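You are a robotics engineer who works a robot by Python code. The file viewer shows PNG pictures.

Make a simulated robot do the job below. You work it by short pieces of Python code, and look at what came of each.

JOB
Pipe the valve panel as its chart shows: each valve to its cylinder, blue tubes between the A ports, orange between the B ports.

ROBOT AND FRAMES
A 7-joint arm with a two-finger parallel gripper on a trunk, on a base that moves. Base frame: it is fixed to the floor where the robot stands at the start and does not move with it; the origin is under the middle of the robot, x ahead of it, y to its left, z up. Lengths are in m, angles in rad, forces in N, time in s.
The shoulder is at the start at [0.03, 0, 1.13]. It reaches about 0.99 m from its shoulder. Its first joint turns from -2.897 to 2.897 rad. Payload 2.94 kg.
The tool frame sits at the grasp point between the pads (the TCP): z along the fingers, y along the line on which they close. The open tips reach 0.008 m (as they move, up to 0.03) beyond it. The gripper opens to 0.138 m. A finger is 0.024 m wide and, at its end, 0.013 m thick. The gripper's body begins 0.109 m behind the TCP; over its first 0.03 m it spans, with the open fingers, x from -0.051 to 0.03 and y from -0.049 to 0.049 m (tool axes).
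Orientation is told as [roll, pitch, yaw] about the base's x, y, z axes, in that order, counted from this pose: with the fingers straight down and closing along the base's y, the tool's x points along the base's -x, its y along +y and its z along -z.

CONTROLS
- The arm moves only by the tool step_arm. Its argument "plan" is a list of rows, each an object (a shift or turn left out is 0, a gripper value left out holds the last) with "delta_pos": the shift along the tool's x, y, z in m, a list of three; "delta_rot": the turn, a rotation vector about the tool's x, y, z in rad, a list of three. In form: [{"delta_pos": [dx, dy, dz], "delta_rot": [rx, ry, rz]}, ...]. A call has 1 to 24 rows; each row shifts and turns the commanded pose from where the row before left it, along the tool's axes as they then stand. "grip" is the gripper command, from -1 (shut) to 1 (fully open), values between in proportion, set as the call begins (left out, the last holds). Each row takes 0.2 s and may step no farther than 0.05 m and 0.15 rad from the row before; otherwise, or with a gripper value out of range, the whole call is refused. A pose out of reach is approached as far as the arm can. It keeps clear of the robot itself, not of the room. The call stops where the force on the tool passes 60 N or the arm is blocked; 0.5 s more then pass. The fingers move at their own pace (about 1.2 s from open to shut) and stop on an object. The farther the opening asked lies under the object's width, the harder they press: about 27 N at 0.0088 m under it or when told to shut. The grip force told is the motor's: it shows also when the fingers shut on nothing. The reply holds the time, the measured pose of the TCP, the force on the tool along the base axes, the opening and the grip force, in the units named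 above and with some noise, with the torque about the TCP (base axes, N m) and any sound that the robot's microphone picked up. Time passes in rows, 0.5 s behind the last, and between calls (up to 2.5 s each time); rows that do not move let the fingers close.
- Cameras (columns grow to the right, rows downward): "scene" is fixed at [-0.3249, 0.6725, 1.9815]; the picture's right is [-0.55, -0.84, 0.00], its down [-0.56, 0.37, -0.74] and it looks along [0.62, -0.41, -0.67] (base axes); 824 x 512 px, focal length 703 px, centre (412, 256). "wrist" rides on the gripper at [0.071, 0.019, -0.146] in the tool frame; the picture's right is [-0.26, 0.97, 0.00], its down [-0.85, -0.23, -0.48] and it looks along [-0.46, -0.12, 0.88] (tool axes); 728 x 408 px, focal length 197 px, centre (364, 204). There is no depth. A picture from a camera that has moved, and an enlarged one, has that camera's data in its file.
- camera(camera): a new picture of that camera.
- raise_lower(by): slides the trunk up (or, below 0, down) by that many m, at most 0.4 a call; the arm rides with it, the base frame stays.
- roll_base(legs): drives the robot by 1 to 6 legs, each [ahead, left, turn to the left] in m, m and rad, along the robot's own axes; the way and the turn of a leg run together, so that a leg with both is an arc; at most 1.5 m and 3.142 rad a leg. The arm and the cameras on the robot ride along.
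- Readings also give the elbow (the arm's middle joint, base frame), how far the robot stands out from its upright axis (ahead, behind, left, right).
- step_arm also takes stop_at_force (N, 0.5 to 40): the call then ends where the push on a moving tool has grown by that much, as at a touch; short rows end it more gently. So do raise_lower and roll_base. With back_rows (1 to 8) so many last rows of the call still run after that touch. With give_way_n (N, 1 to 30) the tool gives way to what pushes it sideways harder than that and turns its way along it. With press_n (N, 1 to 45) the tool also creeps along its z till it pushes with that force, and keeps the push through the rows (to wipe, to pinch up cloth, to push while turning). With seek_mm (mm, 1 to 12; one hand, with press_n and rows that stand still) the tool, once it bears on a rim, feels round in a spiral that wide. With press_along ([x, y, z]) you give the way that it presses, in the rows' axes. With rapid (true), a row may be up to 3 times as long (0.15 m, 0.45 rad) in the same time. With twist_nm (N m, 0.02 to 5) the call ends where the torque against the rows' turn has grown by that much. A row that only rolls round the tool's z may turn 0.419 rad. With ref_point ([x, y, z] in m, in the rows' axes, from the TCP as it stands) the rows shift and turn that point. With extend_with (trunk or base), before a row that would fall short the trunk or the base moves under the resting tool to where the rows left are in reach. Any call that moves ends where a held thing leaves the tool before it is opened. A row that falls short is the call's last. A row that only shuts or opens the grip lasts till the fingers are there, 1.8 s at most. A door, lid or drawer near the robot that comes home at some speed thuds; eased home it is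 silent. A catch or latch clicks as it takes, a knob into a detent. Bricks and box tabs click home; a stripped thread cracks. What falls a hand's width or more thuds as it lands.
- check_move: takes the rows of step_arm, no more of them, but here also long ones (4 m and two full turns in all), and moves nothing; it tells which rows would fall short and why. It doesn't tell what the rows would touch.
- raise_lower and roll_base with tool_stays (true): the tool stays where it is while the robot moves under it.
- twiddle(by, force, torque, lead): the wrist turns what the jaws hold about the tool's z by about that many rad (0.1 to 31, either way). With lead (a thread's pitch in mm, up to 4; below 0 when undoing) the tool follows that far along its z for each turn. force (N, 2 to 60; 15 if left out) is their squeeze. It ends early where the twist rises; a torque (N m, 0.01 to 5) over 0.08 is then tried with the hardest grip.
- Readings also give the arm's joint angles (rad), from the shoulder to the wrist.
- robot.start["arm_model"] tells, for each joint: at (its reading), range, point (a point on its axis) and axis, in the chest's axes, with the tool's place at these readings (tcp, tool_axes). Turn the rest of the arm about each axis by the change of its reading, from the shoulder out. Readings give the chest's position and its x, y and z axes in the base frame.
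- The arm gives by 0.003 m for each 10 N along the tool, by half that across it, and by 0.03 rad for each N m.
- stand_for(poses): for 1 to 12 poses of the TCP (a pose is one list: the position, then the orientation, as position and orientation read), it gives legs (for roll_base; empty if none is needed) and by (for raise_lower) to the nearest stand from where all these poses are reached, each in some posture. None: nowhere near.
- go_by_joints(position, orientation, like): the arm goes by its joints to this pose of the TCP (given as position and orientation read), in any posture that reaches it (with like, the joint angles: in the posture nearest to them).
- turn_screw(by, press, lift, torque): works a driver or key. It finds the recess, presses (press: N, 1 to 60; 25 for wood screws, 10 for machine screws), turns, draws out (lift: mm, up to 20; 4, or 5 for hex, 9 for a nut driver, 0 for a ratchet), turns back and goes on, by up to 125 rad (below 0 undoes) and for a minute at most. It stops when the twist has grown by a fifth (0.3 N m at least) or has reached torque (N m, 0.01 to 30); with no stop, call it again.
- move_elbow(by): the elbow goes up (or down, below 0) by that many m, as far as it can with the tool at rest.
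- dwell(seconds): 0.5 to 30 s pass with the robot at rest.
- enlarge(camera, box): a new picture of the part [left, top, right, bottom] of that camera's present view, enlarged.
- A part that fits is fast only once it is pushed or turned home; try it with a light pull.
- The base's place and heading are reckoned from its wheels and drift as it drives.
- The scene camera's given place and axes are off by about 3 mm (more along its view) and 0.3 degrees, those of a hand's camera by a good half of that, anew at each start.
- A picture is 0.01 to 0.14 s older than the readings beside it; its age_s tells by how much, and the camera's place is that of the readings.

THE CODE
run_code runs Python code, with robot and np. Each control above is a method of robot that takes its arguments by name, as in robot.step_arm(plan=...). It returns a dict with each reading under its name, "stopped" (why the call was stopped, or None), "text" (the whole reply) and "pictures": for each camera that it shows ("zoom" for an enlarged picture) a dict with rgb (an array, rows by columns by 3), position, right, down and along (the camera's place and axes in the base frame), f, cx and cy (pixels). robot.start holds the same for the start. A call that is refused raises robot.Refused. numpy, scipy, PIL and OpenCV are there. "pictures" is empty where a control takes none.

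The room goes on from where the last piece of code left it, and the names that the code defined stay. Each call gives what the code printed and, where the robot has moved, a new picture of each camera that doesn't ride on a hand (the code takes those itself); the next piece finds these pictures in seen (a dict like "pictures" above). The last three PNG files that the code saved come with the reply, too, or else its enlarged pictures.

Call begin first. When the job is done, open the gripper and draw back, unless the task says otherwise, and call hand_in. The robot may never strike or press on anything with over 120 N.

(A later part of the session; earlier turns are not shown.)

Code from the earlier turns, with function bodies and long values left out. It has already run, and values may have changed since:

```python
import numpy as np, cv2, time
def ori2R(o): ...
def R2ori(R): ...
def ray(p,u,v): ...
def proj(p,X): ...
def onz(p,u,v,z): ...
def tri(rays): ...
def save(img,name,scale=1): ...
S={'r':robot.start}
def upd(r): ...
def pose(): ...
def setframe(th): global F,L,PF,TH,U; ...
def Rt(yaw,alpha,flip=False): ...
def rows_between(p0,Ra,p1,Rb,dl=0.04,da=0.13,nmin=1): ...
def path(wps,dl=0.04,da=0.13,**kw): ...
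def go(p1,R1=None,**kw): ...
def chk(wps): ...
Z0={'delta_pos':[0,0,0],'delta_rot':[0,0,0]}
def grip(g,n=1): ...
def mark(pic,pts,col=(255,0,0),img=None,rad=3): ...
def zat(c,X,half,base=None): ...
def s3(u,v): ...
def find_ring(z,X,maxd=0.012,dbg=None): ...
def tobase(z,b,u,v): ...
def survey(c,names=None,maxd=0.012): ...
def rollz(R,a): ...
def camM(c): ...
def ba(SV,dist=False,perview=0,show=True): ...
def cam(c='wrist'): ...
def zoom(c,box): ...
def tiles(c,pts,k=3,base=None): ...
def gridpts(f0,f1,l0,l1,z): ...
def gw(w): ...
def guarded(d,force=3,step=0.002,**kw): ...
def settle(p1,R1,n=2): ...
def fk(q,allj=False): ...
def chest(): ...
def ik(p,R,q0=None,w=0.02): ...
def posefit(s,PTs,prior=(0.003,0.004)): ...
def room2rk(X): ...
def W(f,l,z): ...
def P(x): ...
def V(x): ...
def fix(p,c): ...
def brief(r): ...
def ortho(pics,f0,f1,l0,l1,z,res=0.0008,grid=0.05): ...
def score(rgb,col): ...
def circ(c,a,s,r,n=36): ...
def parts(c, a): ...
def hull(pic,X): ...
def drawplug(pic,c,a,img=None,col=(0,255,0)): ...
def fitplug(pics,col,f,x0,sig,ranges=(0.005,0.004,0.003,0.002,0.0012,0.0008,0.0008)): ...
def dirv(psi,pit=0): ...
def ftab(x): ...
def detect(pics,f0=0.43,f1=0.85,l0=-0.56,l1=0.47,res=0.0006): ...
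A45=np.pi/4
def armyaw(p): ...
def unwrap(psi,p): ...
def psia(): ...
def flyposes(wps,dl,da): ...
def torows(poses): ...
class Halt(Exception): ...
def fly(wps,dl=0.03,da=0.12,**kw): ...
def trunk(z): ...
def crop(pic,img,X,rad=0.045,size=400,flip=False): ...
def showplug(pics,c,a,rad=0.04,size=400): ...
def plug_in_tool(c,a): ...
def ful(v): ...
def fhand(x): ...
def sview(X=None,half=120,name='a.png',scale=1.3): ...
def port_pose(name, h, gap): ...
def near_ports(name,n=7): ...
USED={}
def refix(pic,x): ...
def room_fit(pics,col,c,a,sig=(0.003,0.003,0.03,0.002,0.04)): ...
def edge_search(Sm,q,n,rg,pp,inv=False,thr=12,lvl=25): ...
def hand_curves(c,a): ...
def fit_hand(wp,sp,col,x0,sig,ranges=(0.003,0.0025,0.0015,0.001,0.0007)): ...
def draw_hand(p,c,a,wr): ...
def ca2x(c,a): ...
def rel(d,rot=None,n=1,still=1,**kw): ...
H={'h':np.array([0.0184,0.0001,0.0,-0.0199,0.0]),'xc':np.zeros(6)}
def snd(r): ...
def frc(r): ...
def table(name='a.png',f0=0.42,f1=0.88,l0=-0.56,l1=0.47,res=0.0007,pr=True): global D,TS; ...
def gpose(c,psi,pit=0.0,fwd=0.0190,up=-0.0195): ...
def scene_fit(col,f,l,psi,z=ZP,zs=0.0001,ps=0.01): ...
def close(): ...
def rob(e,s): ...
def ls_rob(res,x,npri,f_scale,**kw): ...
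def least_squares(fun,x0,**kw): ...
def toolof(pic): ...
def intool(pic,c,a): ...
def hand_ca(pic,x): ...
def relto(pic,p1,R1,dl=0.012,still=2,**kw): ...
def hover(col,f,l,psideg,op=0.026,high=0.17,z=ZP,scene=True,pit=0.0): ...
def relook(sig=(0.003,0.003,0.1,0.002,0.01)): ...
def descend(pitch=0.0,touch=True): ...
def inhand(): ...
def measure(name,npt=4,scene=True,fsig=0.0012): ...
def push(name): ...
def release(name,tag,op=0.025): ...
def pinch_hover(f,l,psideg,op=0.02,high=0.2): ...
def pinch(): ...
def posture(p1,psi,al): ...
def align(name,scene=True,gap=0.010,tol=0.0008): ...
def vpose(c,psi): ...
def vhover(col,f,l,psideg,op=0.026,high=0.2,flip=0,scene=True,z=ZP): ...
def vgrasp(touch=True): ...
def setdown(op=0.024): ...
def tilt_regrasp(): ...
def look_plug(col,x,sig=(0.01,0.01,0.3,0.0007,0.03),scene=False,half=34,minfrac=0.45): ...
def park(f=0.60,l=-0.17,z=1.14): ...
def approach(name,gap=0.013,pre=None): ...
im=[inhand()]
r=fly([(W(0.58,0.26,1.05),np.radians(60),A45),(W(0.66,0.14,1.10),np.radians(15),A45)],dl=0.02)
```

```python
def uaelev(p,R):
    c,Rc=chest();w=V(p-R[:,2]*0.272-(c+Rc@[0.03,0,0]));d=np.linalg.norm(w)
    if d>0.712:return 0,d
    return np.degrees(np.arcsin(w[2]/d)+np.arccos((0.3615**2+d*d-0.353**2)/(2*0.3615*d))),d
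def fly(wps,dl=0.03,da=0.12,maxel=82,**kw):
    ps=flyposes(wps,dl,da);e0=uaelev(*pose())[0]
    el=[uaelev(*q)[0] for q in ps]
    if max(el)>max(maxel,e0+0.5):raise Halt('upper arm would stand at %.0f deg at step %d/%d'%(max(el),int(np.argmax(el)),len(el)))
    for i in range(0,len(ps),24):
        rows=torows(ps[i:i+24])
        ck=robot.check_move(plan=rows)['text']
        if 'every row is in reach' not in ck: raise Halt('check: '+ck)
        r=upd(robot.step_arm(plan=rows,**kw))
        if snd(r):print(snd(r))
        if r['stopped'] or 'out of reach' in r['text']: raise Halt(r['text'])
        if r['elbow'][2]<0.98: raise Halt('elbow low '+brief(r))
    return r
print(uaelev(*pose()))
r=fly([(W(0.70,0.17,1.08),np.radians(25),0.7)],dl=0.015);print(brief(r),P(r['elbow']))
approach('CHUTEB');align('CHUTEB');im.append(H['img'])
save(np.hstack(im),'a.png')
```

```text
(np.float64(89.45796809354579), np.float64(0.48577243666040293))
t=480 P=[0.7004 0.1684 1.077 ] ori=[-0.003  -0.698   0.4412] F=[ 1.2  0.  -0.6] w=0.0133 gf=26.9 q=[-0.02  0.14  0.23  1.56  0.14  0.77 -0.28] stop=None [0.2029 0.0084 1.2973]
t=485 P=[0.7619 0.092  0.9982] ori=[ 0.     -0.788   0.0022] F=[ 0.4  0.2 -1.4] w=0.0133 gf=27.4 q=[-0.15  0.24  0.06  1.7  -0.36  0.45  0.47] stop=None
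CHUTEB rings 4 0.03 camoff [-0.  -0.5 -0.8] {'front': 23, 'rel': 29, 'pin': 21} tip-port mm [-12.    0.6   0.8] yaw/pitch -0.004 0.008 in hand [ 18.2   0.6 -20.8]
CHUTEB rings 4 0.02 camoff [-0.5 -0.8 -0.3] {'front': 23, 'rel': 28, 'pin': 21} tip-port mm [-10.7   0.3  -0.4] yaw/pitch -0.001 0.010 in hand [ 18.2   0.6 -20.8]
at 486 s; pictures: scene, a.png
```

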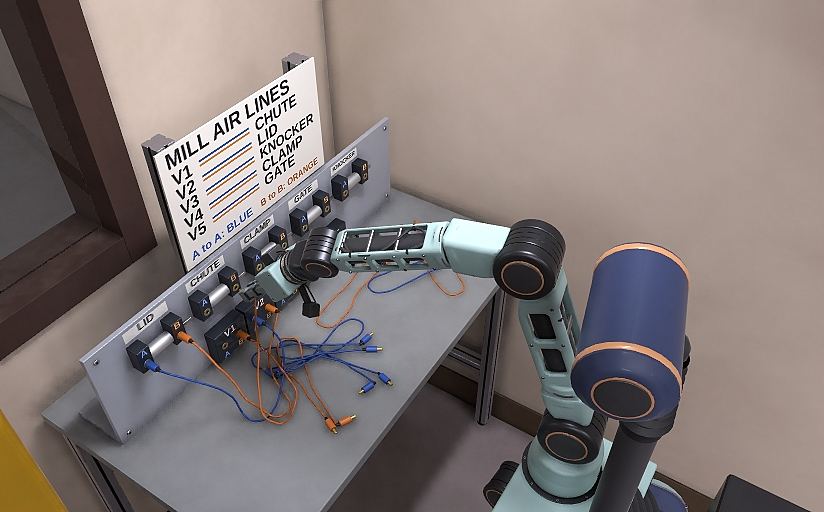

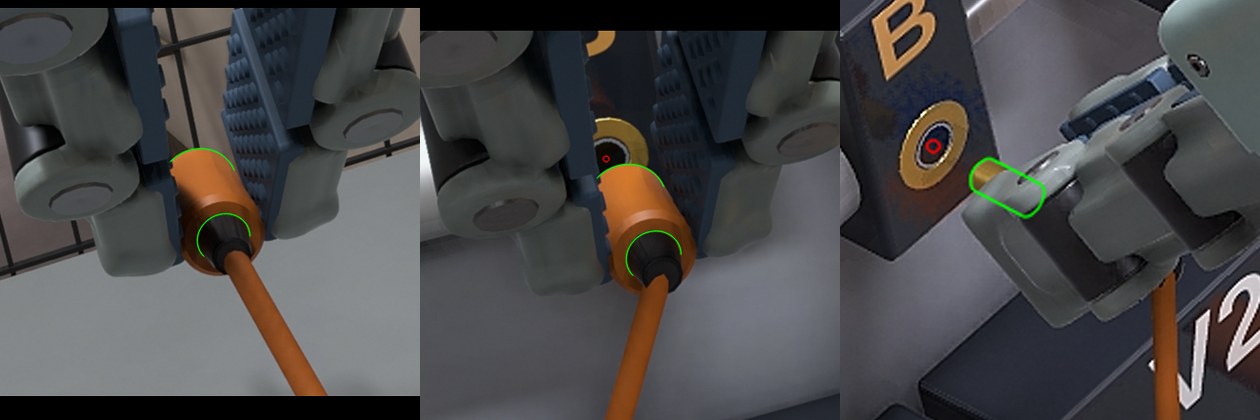

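```python
def release(name,tag,op=0.025):
    r=grip(gw(op),1);p,R=pose()
    r=fly([(p-R[:,2]*0.03+U*0.005,0,A45),(p-R[:,2]*0.06+U*0.015,0,A45)],dl=0.012,maxel=84);print('released',np.round(frc(r),1));USED[name]=tag
    q=P(pose()[0]);r=fly([(W(0.70,q[1],max(q[2]+0.04,1.08)),0,0.5)],dl=0.02,maxel=85)
push('CHUTEB');release('CHUTEB','O1')
r=park();table()
z=sview(W(0.68,0.04,0.82),50,'b.png',1.5)
```

```text
771:[0, 0, 0] 771:[0, 0, 0] 773:[-1, 0, -1] 776:[-3, 0, -1] 777:[-4, 0, 0] 777:[-6, 0, 0] 779:[-9, -1, 1] 780:[-12, 0, 1] 782:[-9, -1, 1] 785:[-10, -1, 1]* 785:[-14, -1, 1] 785:[-18, -1, 0] snap True cmd depth 20
pull 785:[1, 1, -3] 785:[4, 1, -1] w 0.0133
released [0.  0.3 0.1]
posture t=506 P=[ 0.6003 -0.1701  1.1397] ori=[ 0.004  -0.351   0.0002] F=[-0.1 -0.9  0.1] w=0.0252 gf=0.1 q=[ 0.36  0.15 -0.07  1.23  0.16  1.45 -0.42] stop=None
b 0.607 -0.057 -97; b 0.590 -0.427 -122; b 0.581 -0.039 -148; b 0.551 -0.406 -120; b 0.529 0.047 74; b 0.515 0.011 165; o 0.844 0.081 -6; o 0.844 -0.014 -16; o 0.754 -0.297 -88; o 0.740 -0.408 -30; o 0.717 -0.446 -30; o 0.711 -0.295 -89; o 0.540 0.161 155; o 0.519 0.139 -117
at 506 s; pictures: scene, a.png, b.png
```

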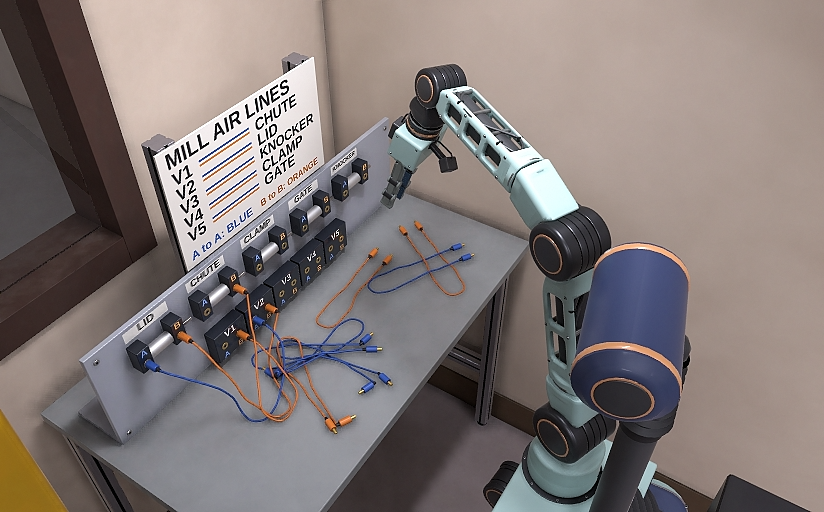

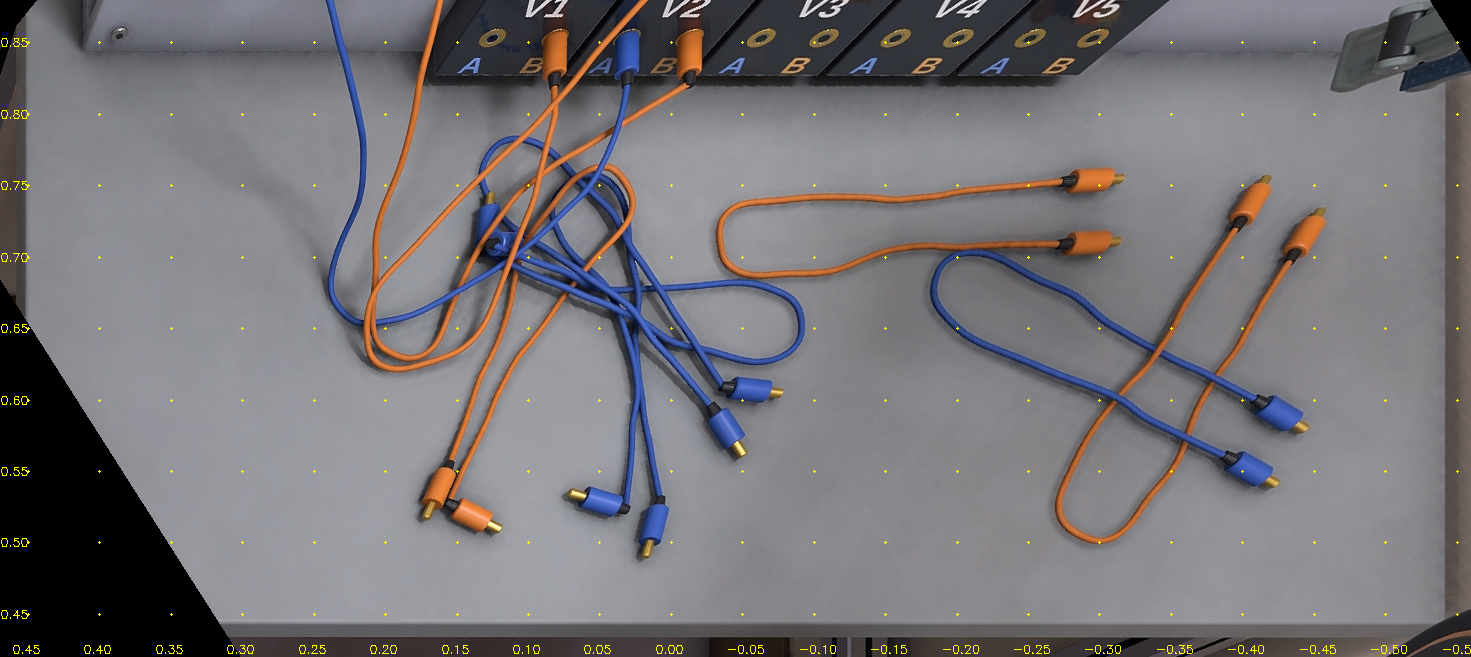

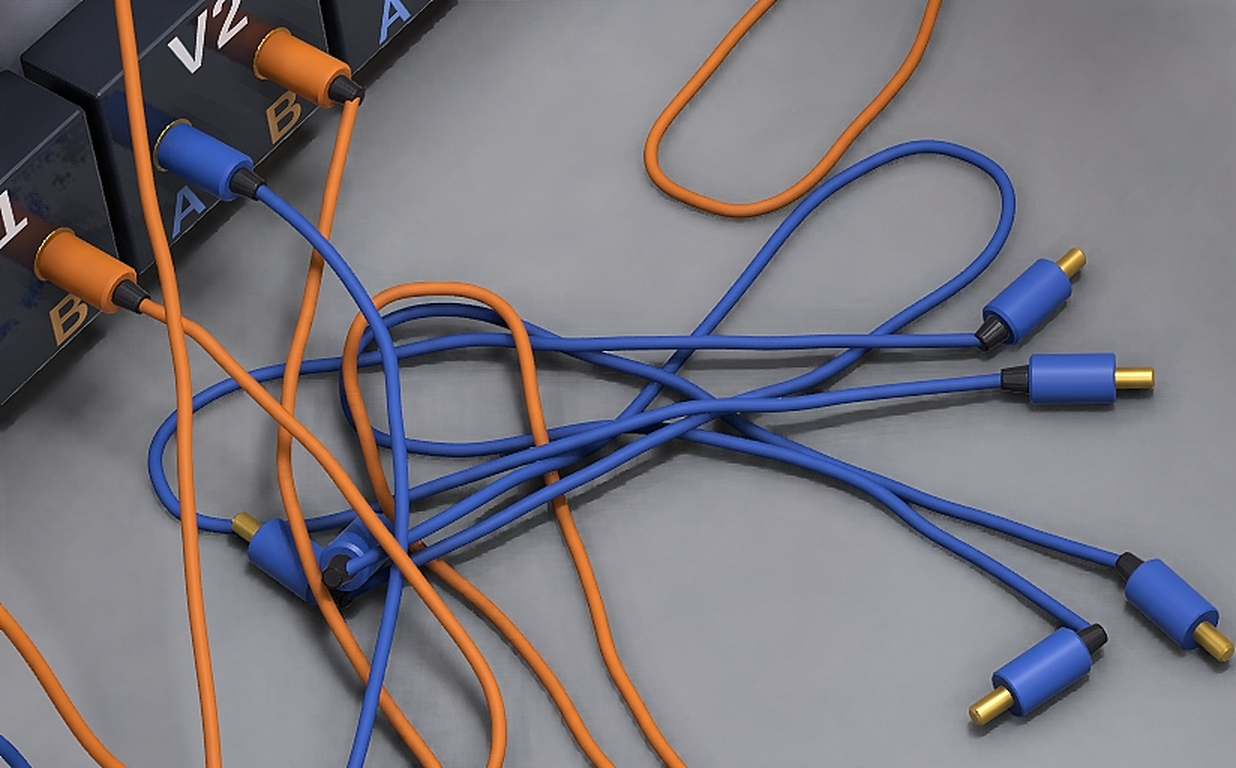

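```python
pinch_hover(0.652,-0.089,0,op=0.02,high=0.15)
save(H['img'],'a.png')
```

```text
t=509 P=[ 0.6508 -0.0914  0.8718] ori=[-0.004   0.002   0.0012] F=[-0.2  0.8  0.5] w=0.0201 gf=0.0 q=[ 0.2   0.5   0.05  1.46 -0.03  1.18 -0.15] stop=None
at 509 s; pictures: scene, a.png
```

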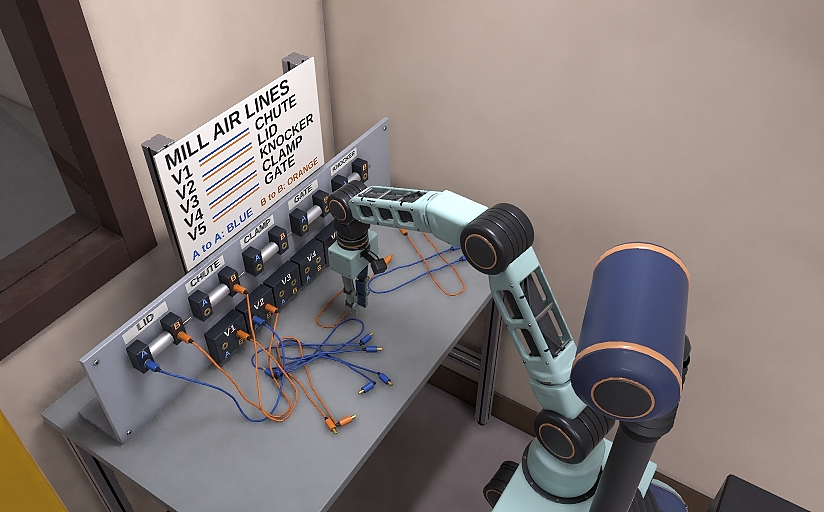

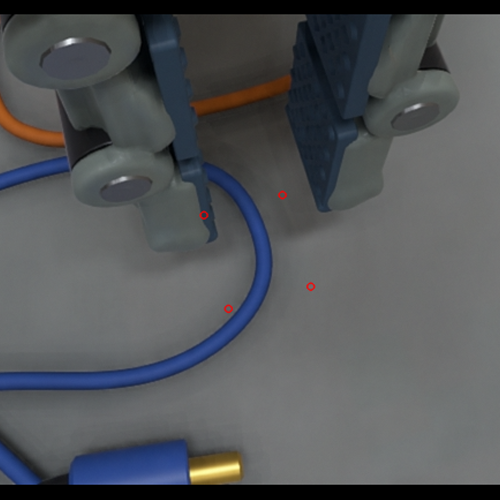

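```python
rel(L*0.003);pinch()
r=fly([(W(0.648,-0.095,0.86),None,None),(W(0.60,-0.17,0.88),np.radians(-15),None),(W(0.57,-0.22,0.89),np.radians(-20),None)],dl=0.008);print(brief(r))
z=sview(W(0.62,-0.04,0.82),65,'b.png',1.5)
```

```text
touch [ 0.6514 -0.0863  0.829 ]
w 0.0031 26.6 [-0.1  0.5 -0.6]
t=520 P=[ 0.569  -0.2221  0.8918] ori=[ 0.002   0.003  -0.3468] F=[-0.5  0.2 -0.7] w=0.0031 gf=27.5 q=[ 0.39  0.38 -0.08  1.58  0.03  1.18 -0.14] stop=None
at 520 s; pictures: scene, b.png
```

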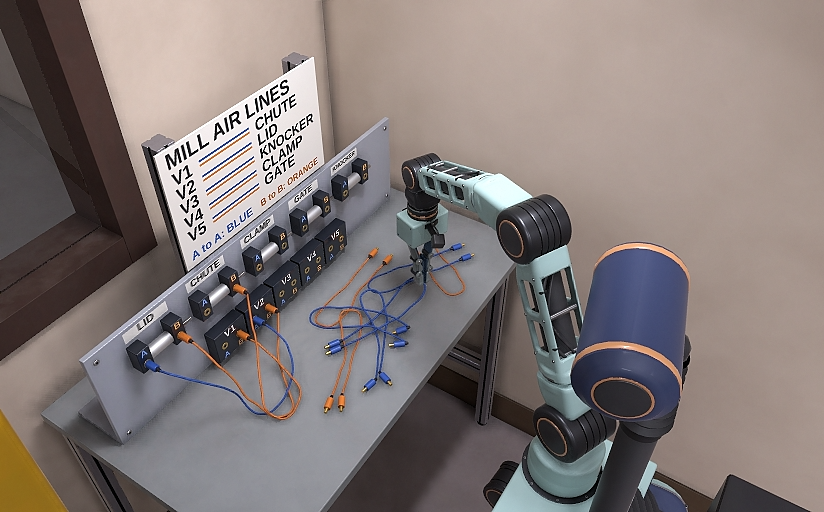

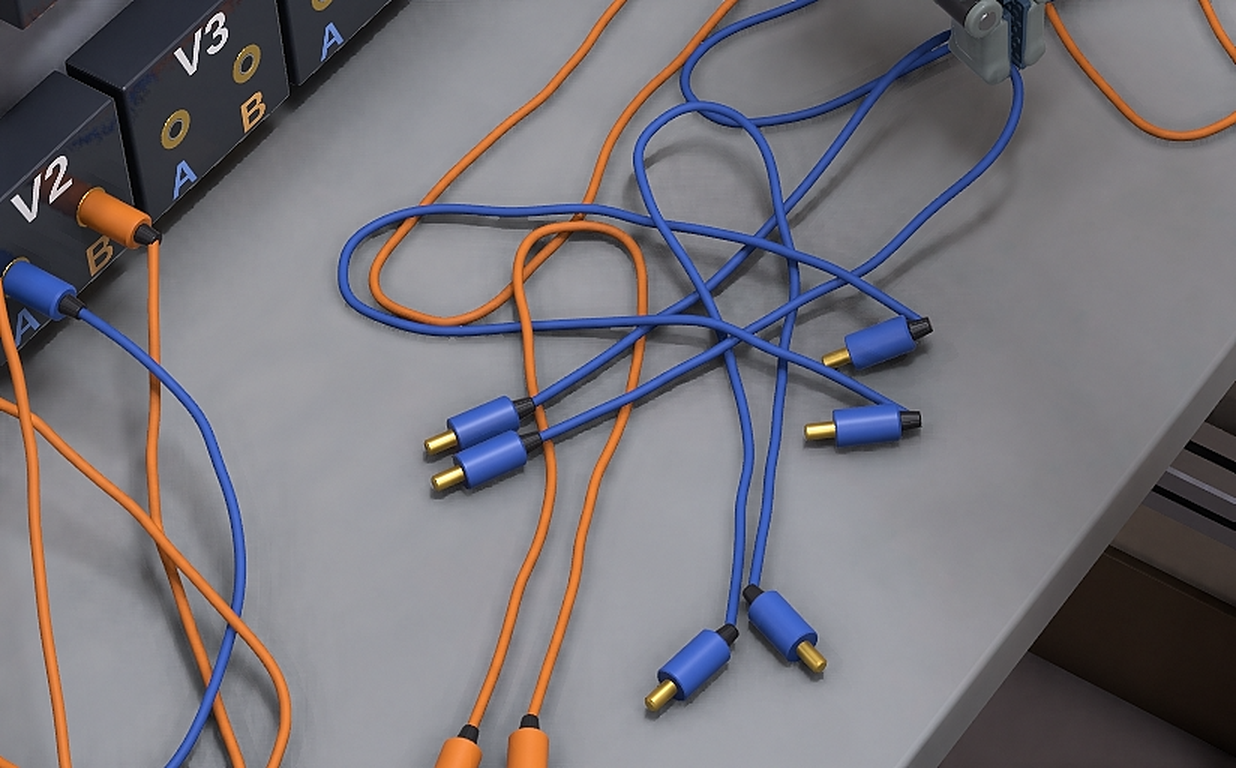

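```python
r=fly([(W(0.56,-0.22,0.96),np.radians(-20),None),(W(0.56,-0.20,1.02),np.radians(-20),None)],dl=0.008);print(brief(r))
z=sview(W(0.60,-0.08,0.85),70,'b.png',1.5)
```

```text
t=524 P=[ 0.5604 -0.1988  1.0185] ori=[ 0.001  -0.001  -0.3548] F=[-0.4 -0.  -0.1] w=0.0031 gf=27.0 q=[ 0.36  0.28 -0.08  1.36  0.02  1.51 -0.08] stop=None
at 524 s; pictures: scene, b.png
```

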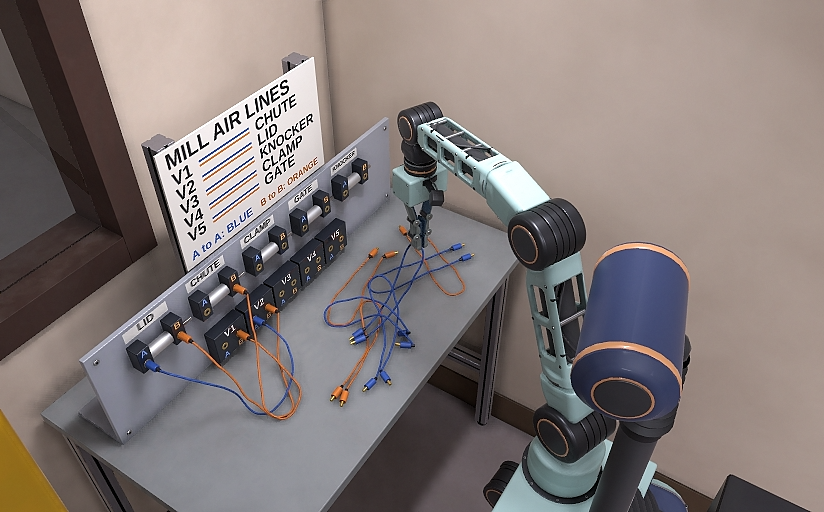

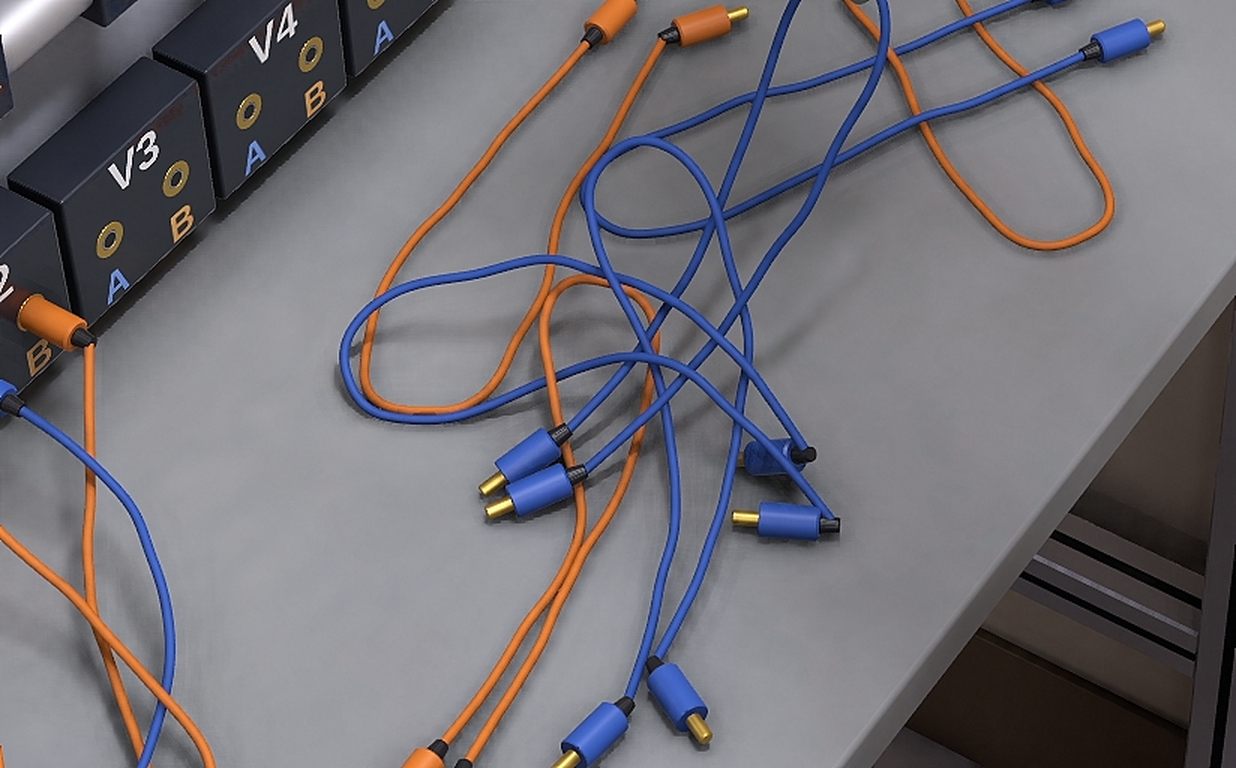

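```python
def shake(d,n=4):
    p,R=pose();v=[float(x) for x in R.T@np.array(d)];m=[-x for x in v]
    rows=[]
    for i in range(n):rows+=[{'delta_pos':v,'delta_rot':[0,0,0]},{'delta_pos':m,'delta_rot':[0,0,0]}]
    r=upd(robot.step_arm(plan=rows+[Z0]));print('shake',snd(r),r['stopped'])
r=fly([(W(0.57,-0.17,1.07),np.radians(-20),None)],dl=0.008);shake(U*0.015+L*0.01)
z=sview(W(0.60,-0.08,0.87),70,'a.png',1.2)
r=fly([(W(0.57,-0.16,1.12),np.radians(-20),None)],dl=0.008);shake(U*0.015+L*0.01);print(brief(r))
z=sview(W(0.60,-0.08,0.87),70,'b.png',1.2)
```

```text
shake [] None
shake [] None
t=531 P=[ 0.5684 -0.1612  1.1196] ori=[-0.001   0.     -0.3468] F=[ 0.4 -0.1  0.2] w=0.0026 gf=27.2 q=[ 0.3   0.32 -0.06  1.01  0.02  1.81 -0.01] stop=None
at 533 s; pictures: scene, a.png, b.png
```

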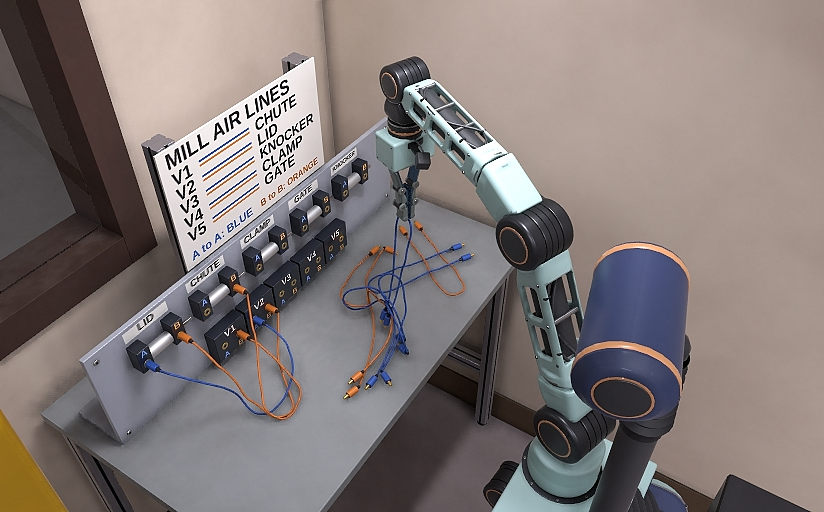

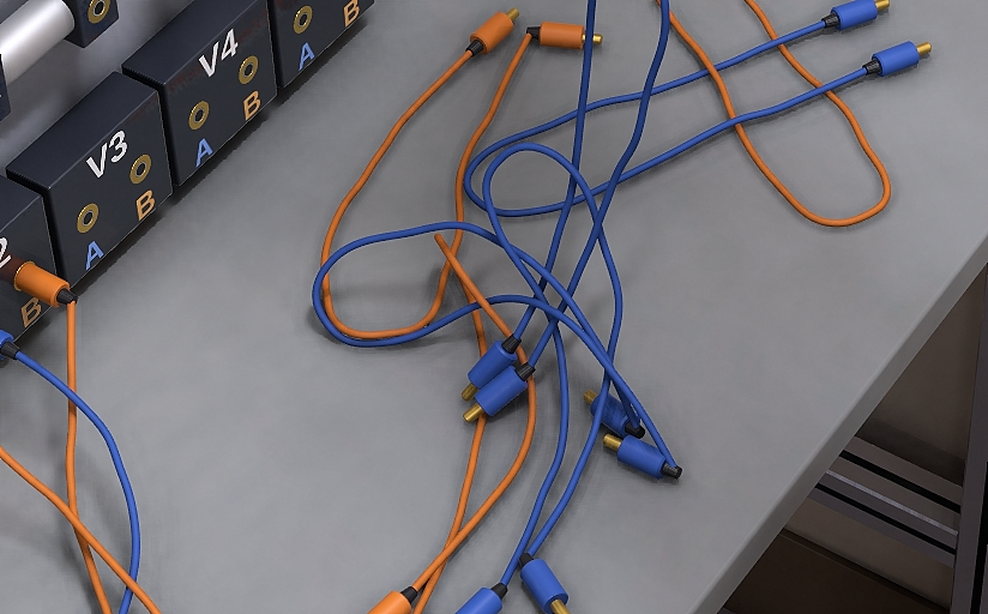

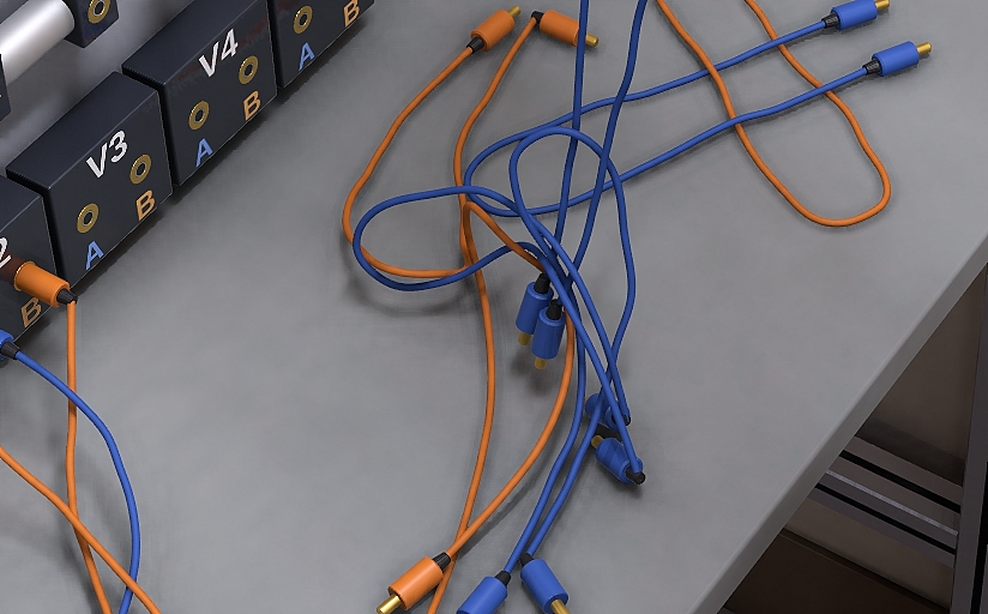

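```python
r=fly([(W(0.58,-0.17,1.10),np.radians(-20),0.1)],dl=0.01)
shake(U*0.045,5)
z=sview(W(0.60,-0.08,0.87),70,'a.png',1.2)
shake(F*0.04+U*0.02,5)
z=sview(W(0.60,-0.08,0.87),70,'b.png',1.2);print(brief(S['r']))
```

```text
shake [] None
shake [] None
t=540 P=[ 0.581  -0.1695  1.0998] ori=[-0.004  -0.104  -0.3528] F=[-0.3 -1.   0.4] w=0.0030 gf=27.1 q=[ 0.29  0.25 -0.08  1.17  0.01  1.62 -0.01] stop=None
at 540 s; pictures: scene, a.png, b.png
```

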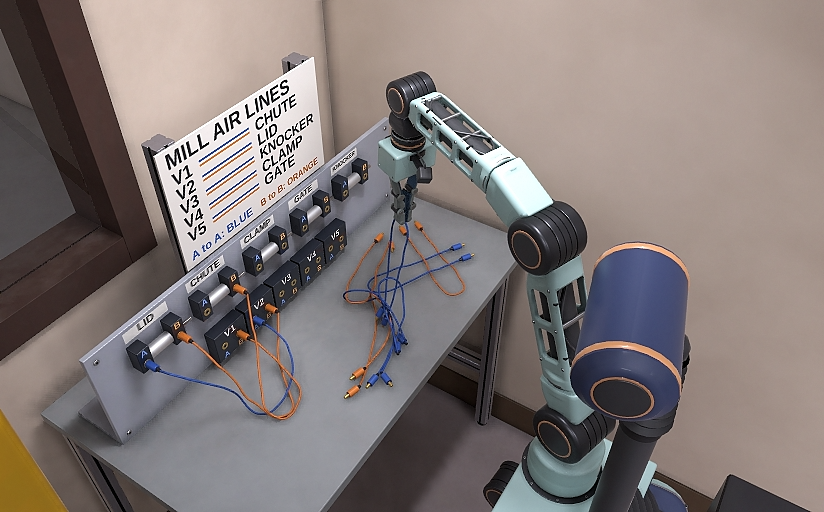

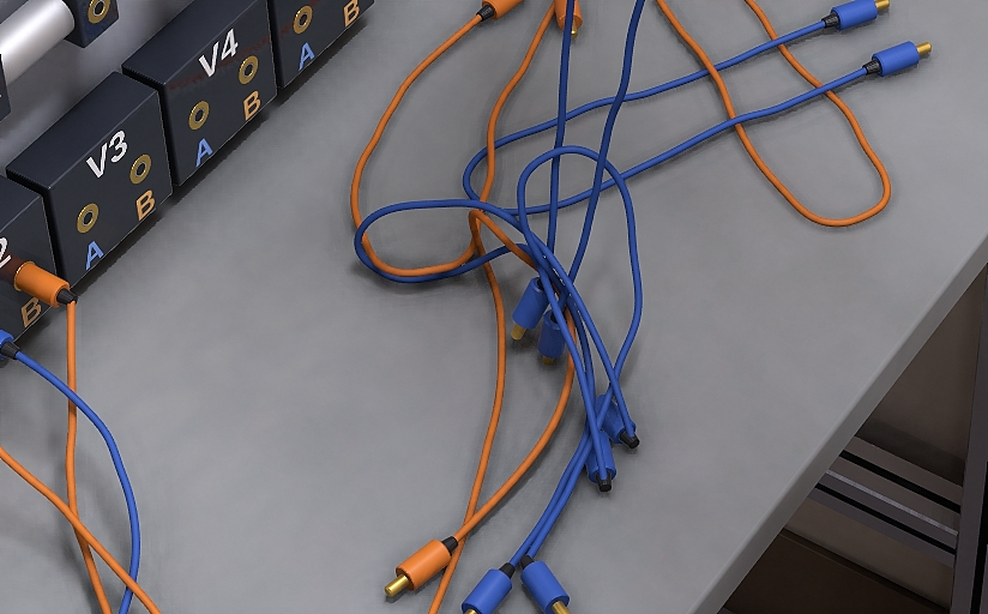

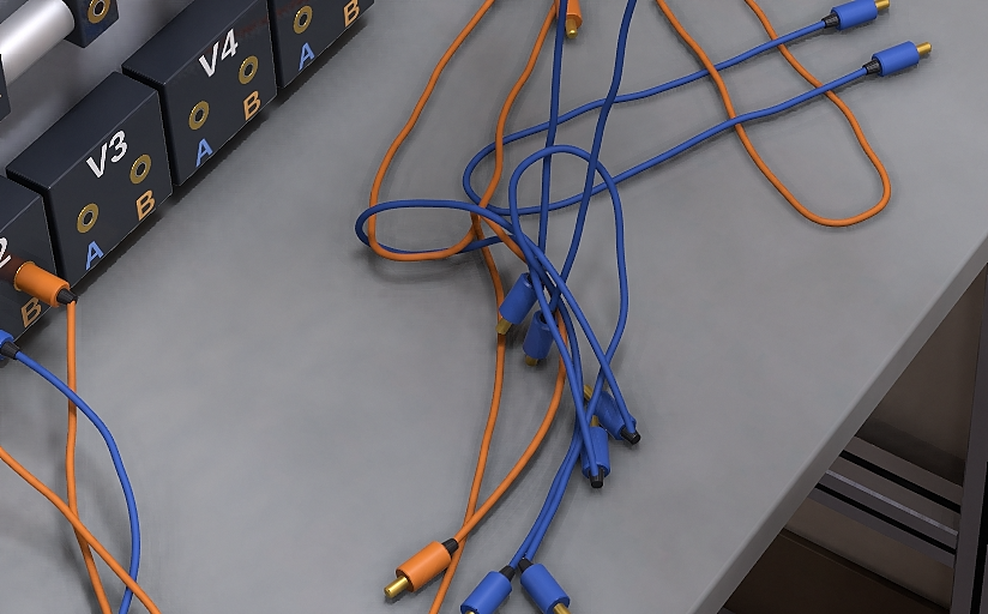

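```python
z=zoom('scene',[335,270,445,360]);save(z['rgb'],'a.png',1.7)
b=cam();z=zat('wrist',W(0.60,-0.14,0.84),55,b);save(z['rgb'][::-1,::-1],'b.png',2)
```

```text
at 541 s; pictures: a.png, b.png
```

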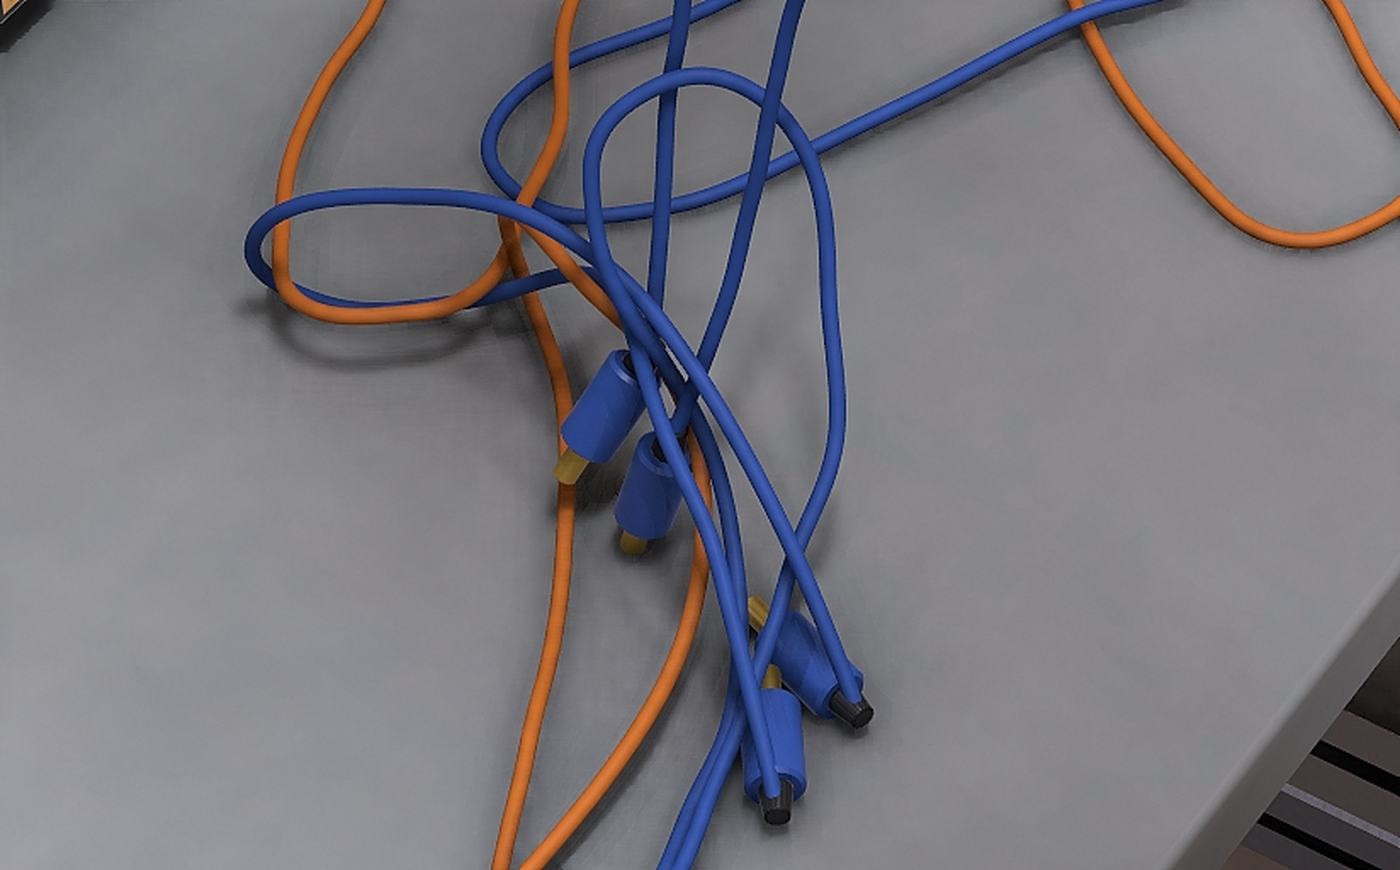

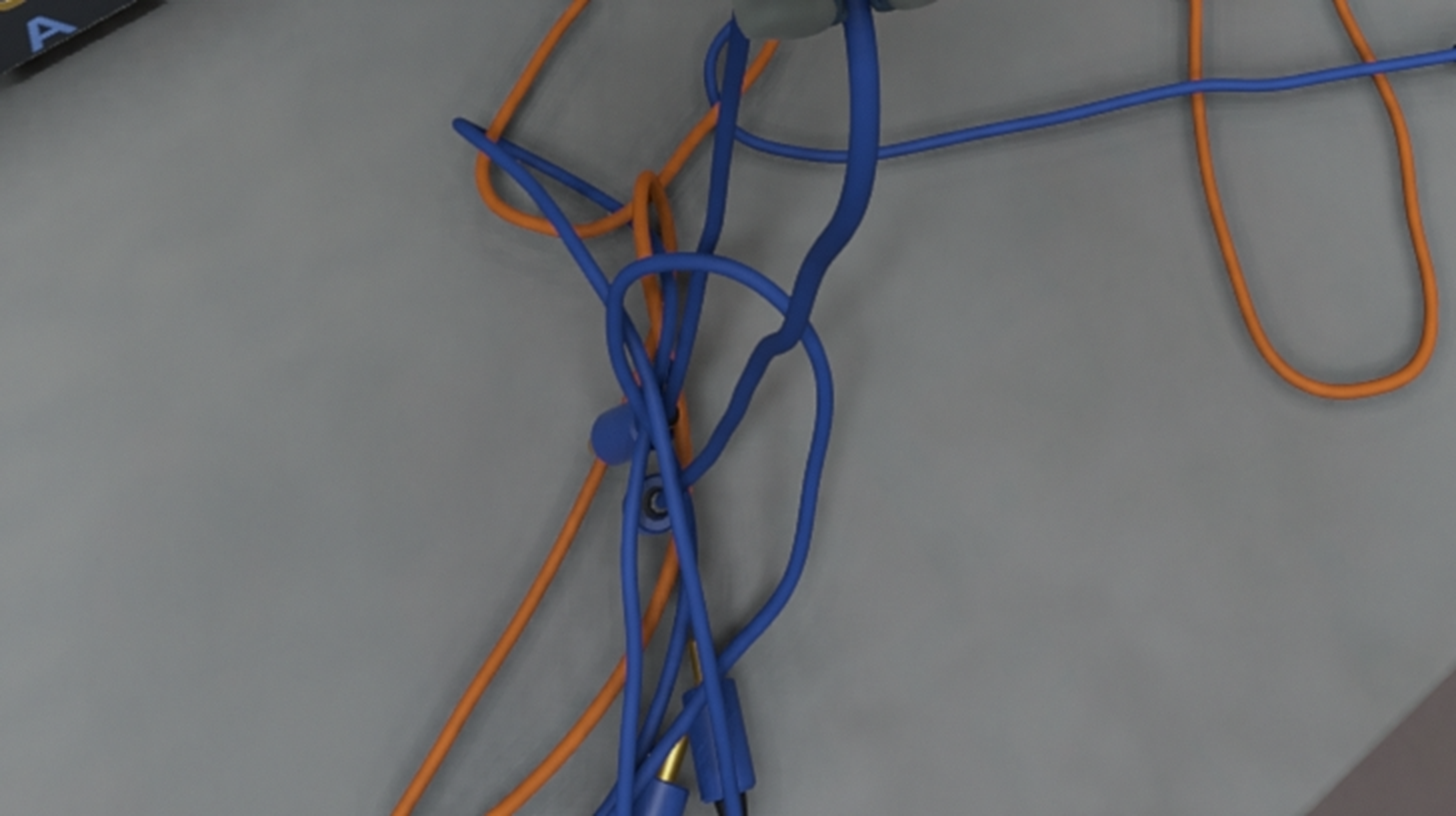

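```python
r=fly([(W(0.60,-0.07,1.10),np.radians(-15),0.1)],dl=0.006)
z=sview(W(0.62,-0.06,0.87),70,'a.png',1.1)
r=fly([(W(0.595,-0.08,1.06),np.radians(-15),0.05),(W(0.58,-0.17,0.98),np.radians(-15),0.0),(W(0.555,-0.245,0.88),np.radians(-15),0.0),(W(0.55,-0.25,0.845),np.radians(-15),0.0)],dl=0.008)
z=sview(W(0.62,-0.06,0.84),70,'b.png',1.4);print(brief(S['r']))
```

```text
t=554 P=[ 0.5497 -0.2483  0.8451] ori=[ 0.004  -0.002  -0.2638] F=[-1.  -0.5  0.3] w=0.0028 gf=27.1 q=[ 0.43  0.41 -0.11  1.67  0.06  1.06 -0.3 ] stop=None
at 554 s; pictures: scene, a.png, b.png
```

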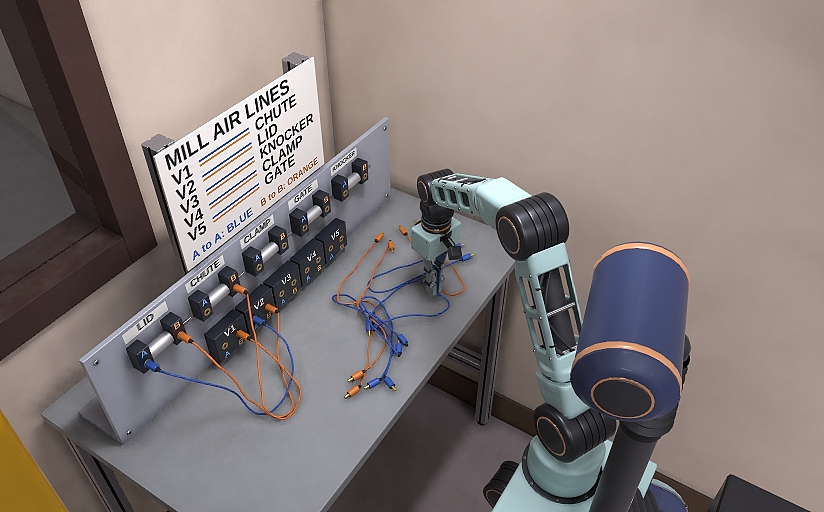

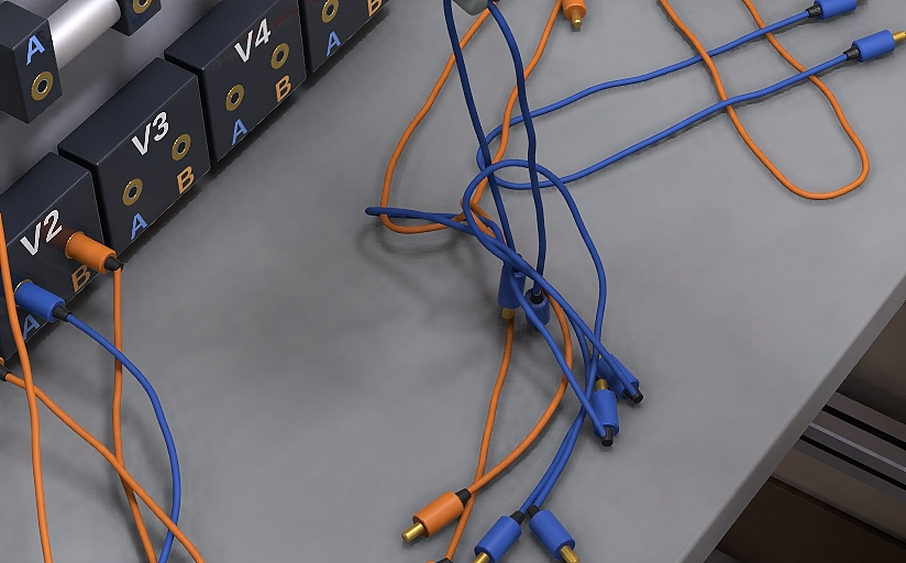

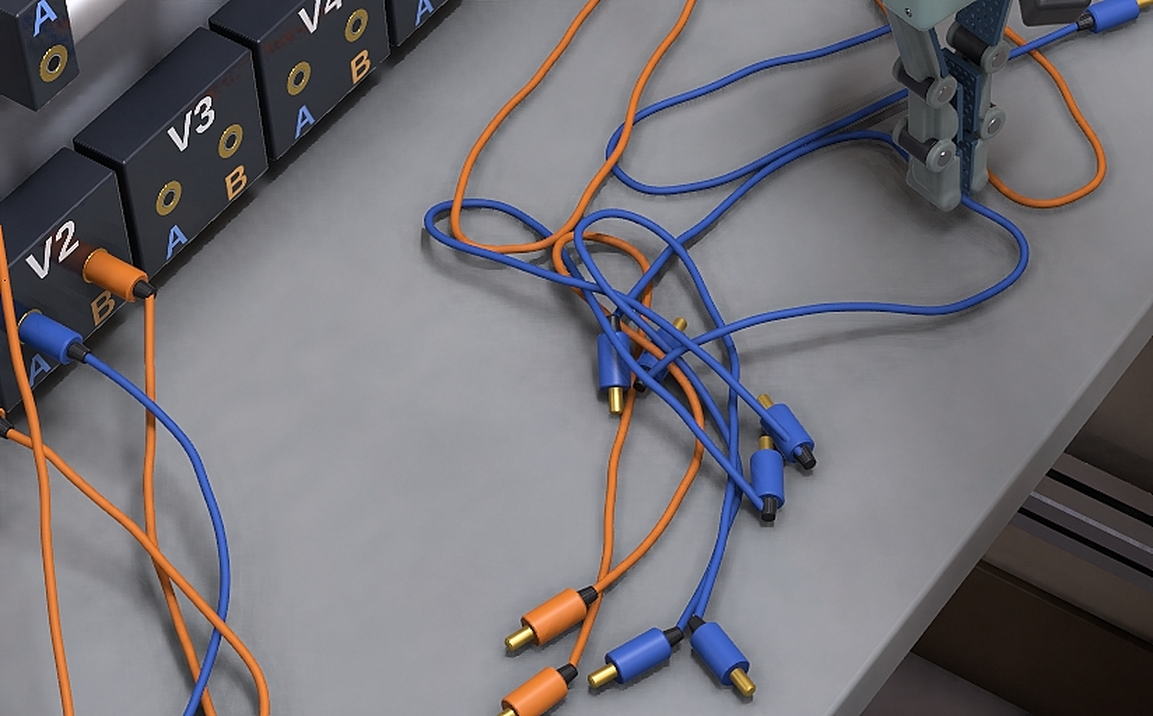

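```python
r=fly([(W(0.55,-0.25,0.833),None,None)],stop_at_force=4);r=grip(gw(0.022),1)
r=fly([(W(0.55,-0.25,0.93),None,None),(W(0.70,-0.10,0.97),0,-0.15)],grip=gw(0.022));r=grip(1,2)
b=cam();TW=tiles('wrist',gridpts(0.50,0.76,-0.22,0.04,0.81),k=4,base=b);print(len(TW))
save(ortho(TW,0.48,0.78,-0.30,0.08,0.81,0.00028),'b.png')
r=park();table()
```

```text
6
posture t=562 P=[ 0.599  -0.1697  1.1405] ori=[ 0.     -0.352   0.0032] F=[ 0.   0.3 -0.8] w=0.1377 gf=0.1 q=[ 0.4   0.15 -0.01  1.23  0.14  1.44 -0.42] stop=None
b 0.627 -0.093 127; b 0.590 -0.427 -122; b 0.551 -0.406 -120; b 0.541 -0.099 -29; b 0.534 -0.073 -56; b 0.524 0.032 69; b 0.500 0.014 155; o 0.844 0.081 -6; o 0.844 -0.014 -17; o 0.776 -0.354 -85; o 0.740 -0.408 -30; o 0.733 -0.343 132; o 0.717 -0.446 -30; o 0.565 0.035 73; o 0.548 0.071 77
at 563 s; pictures: scene, b.png, a.png
```

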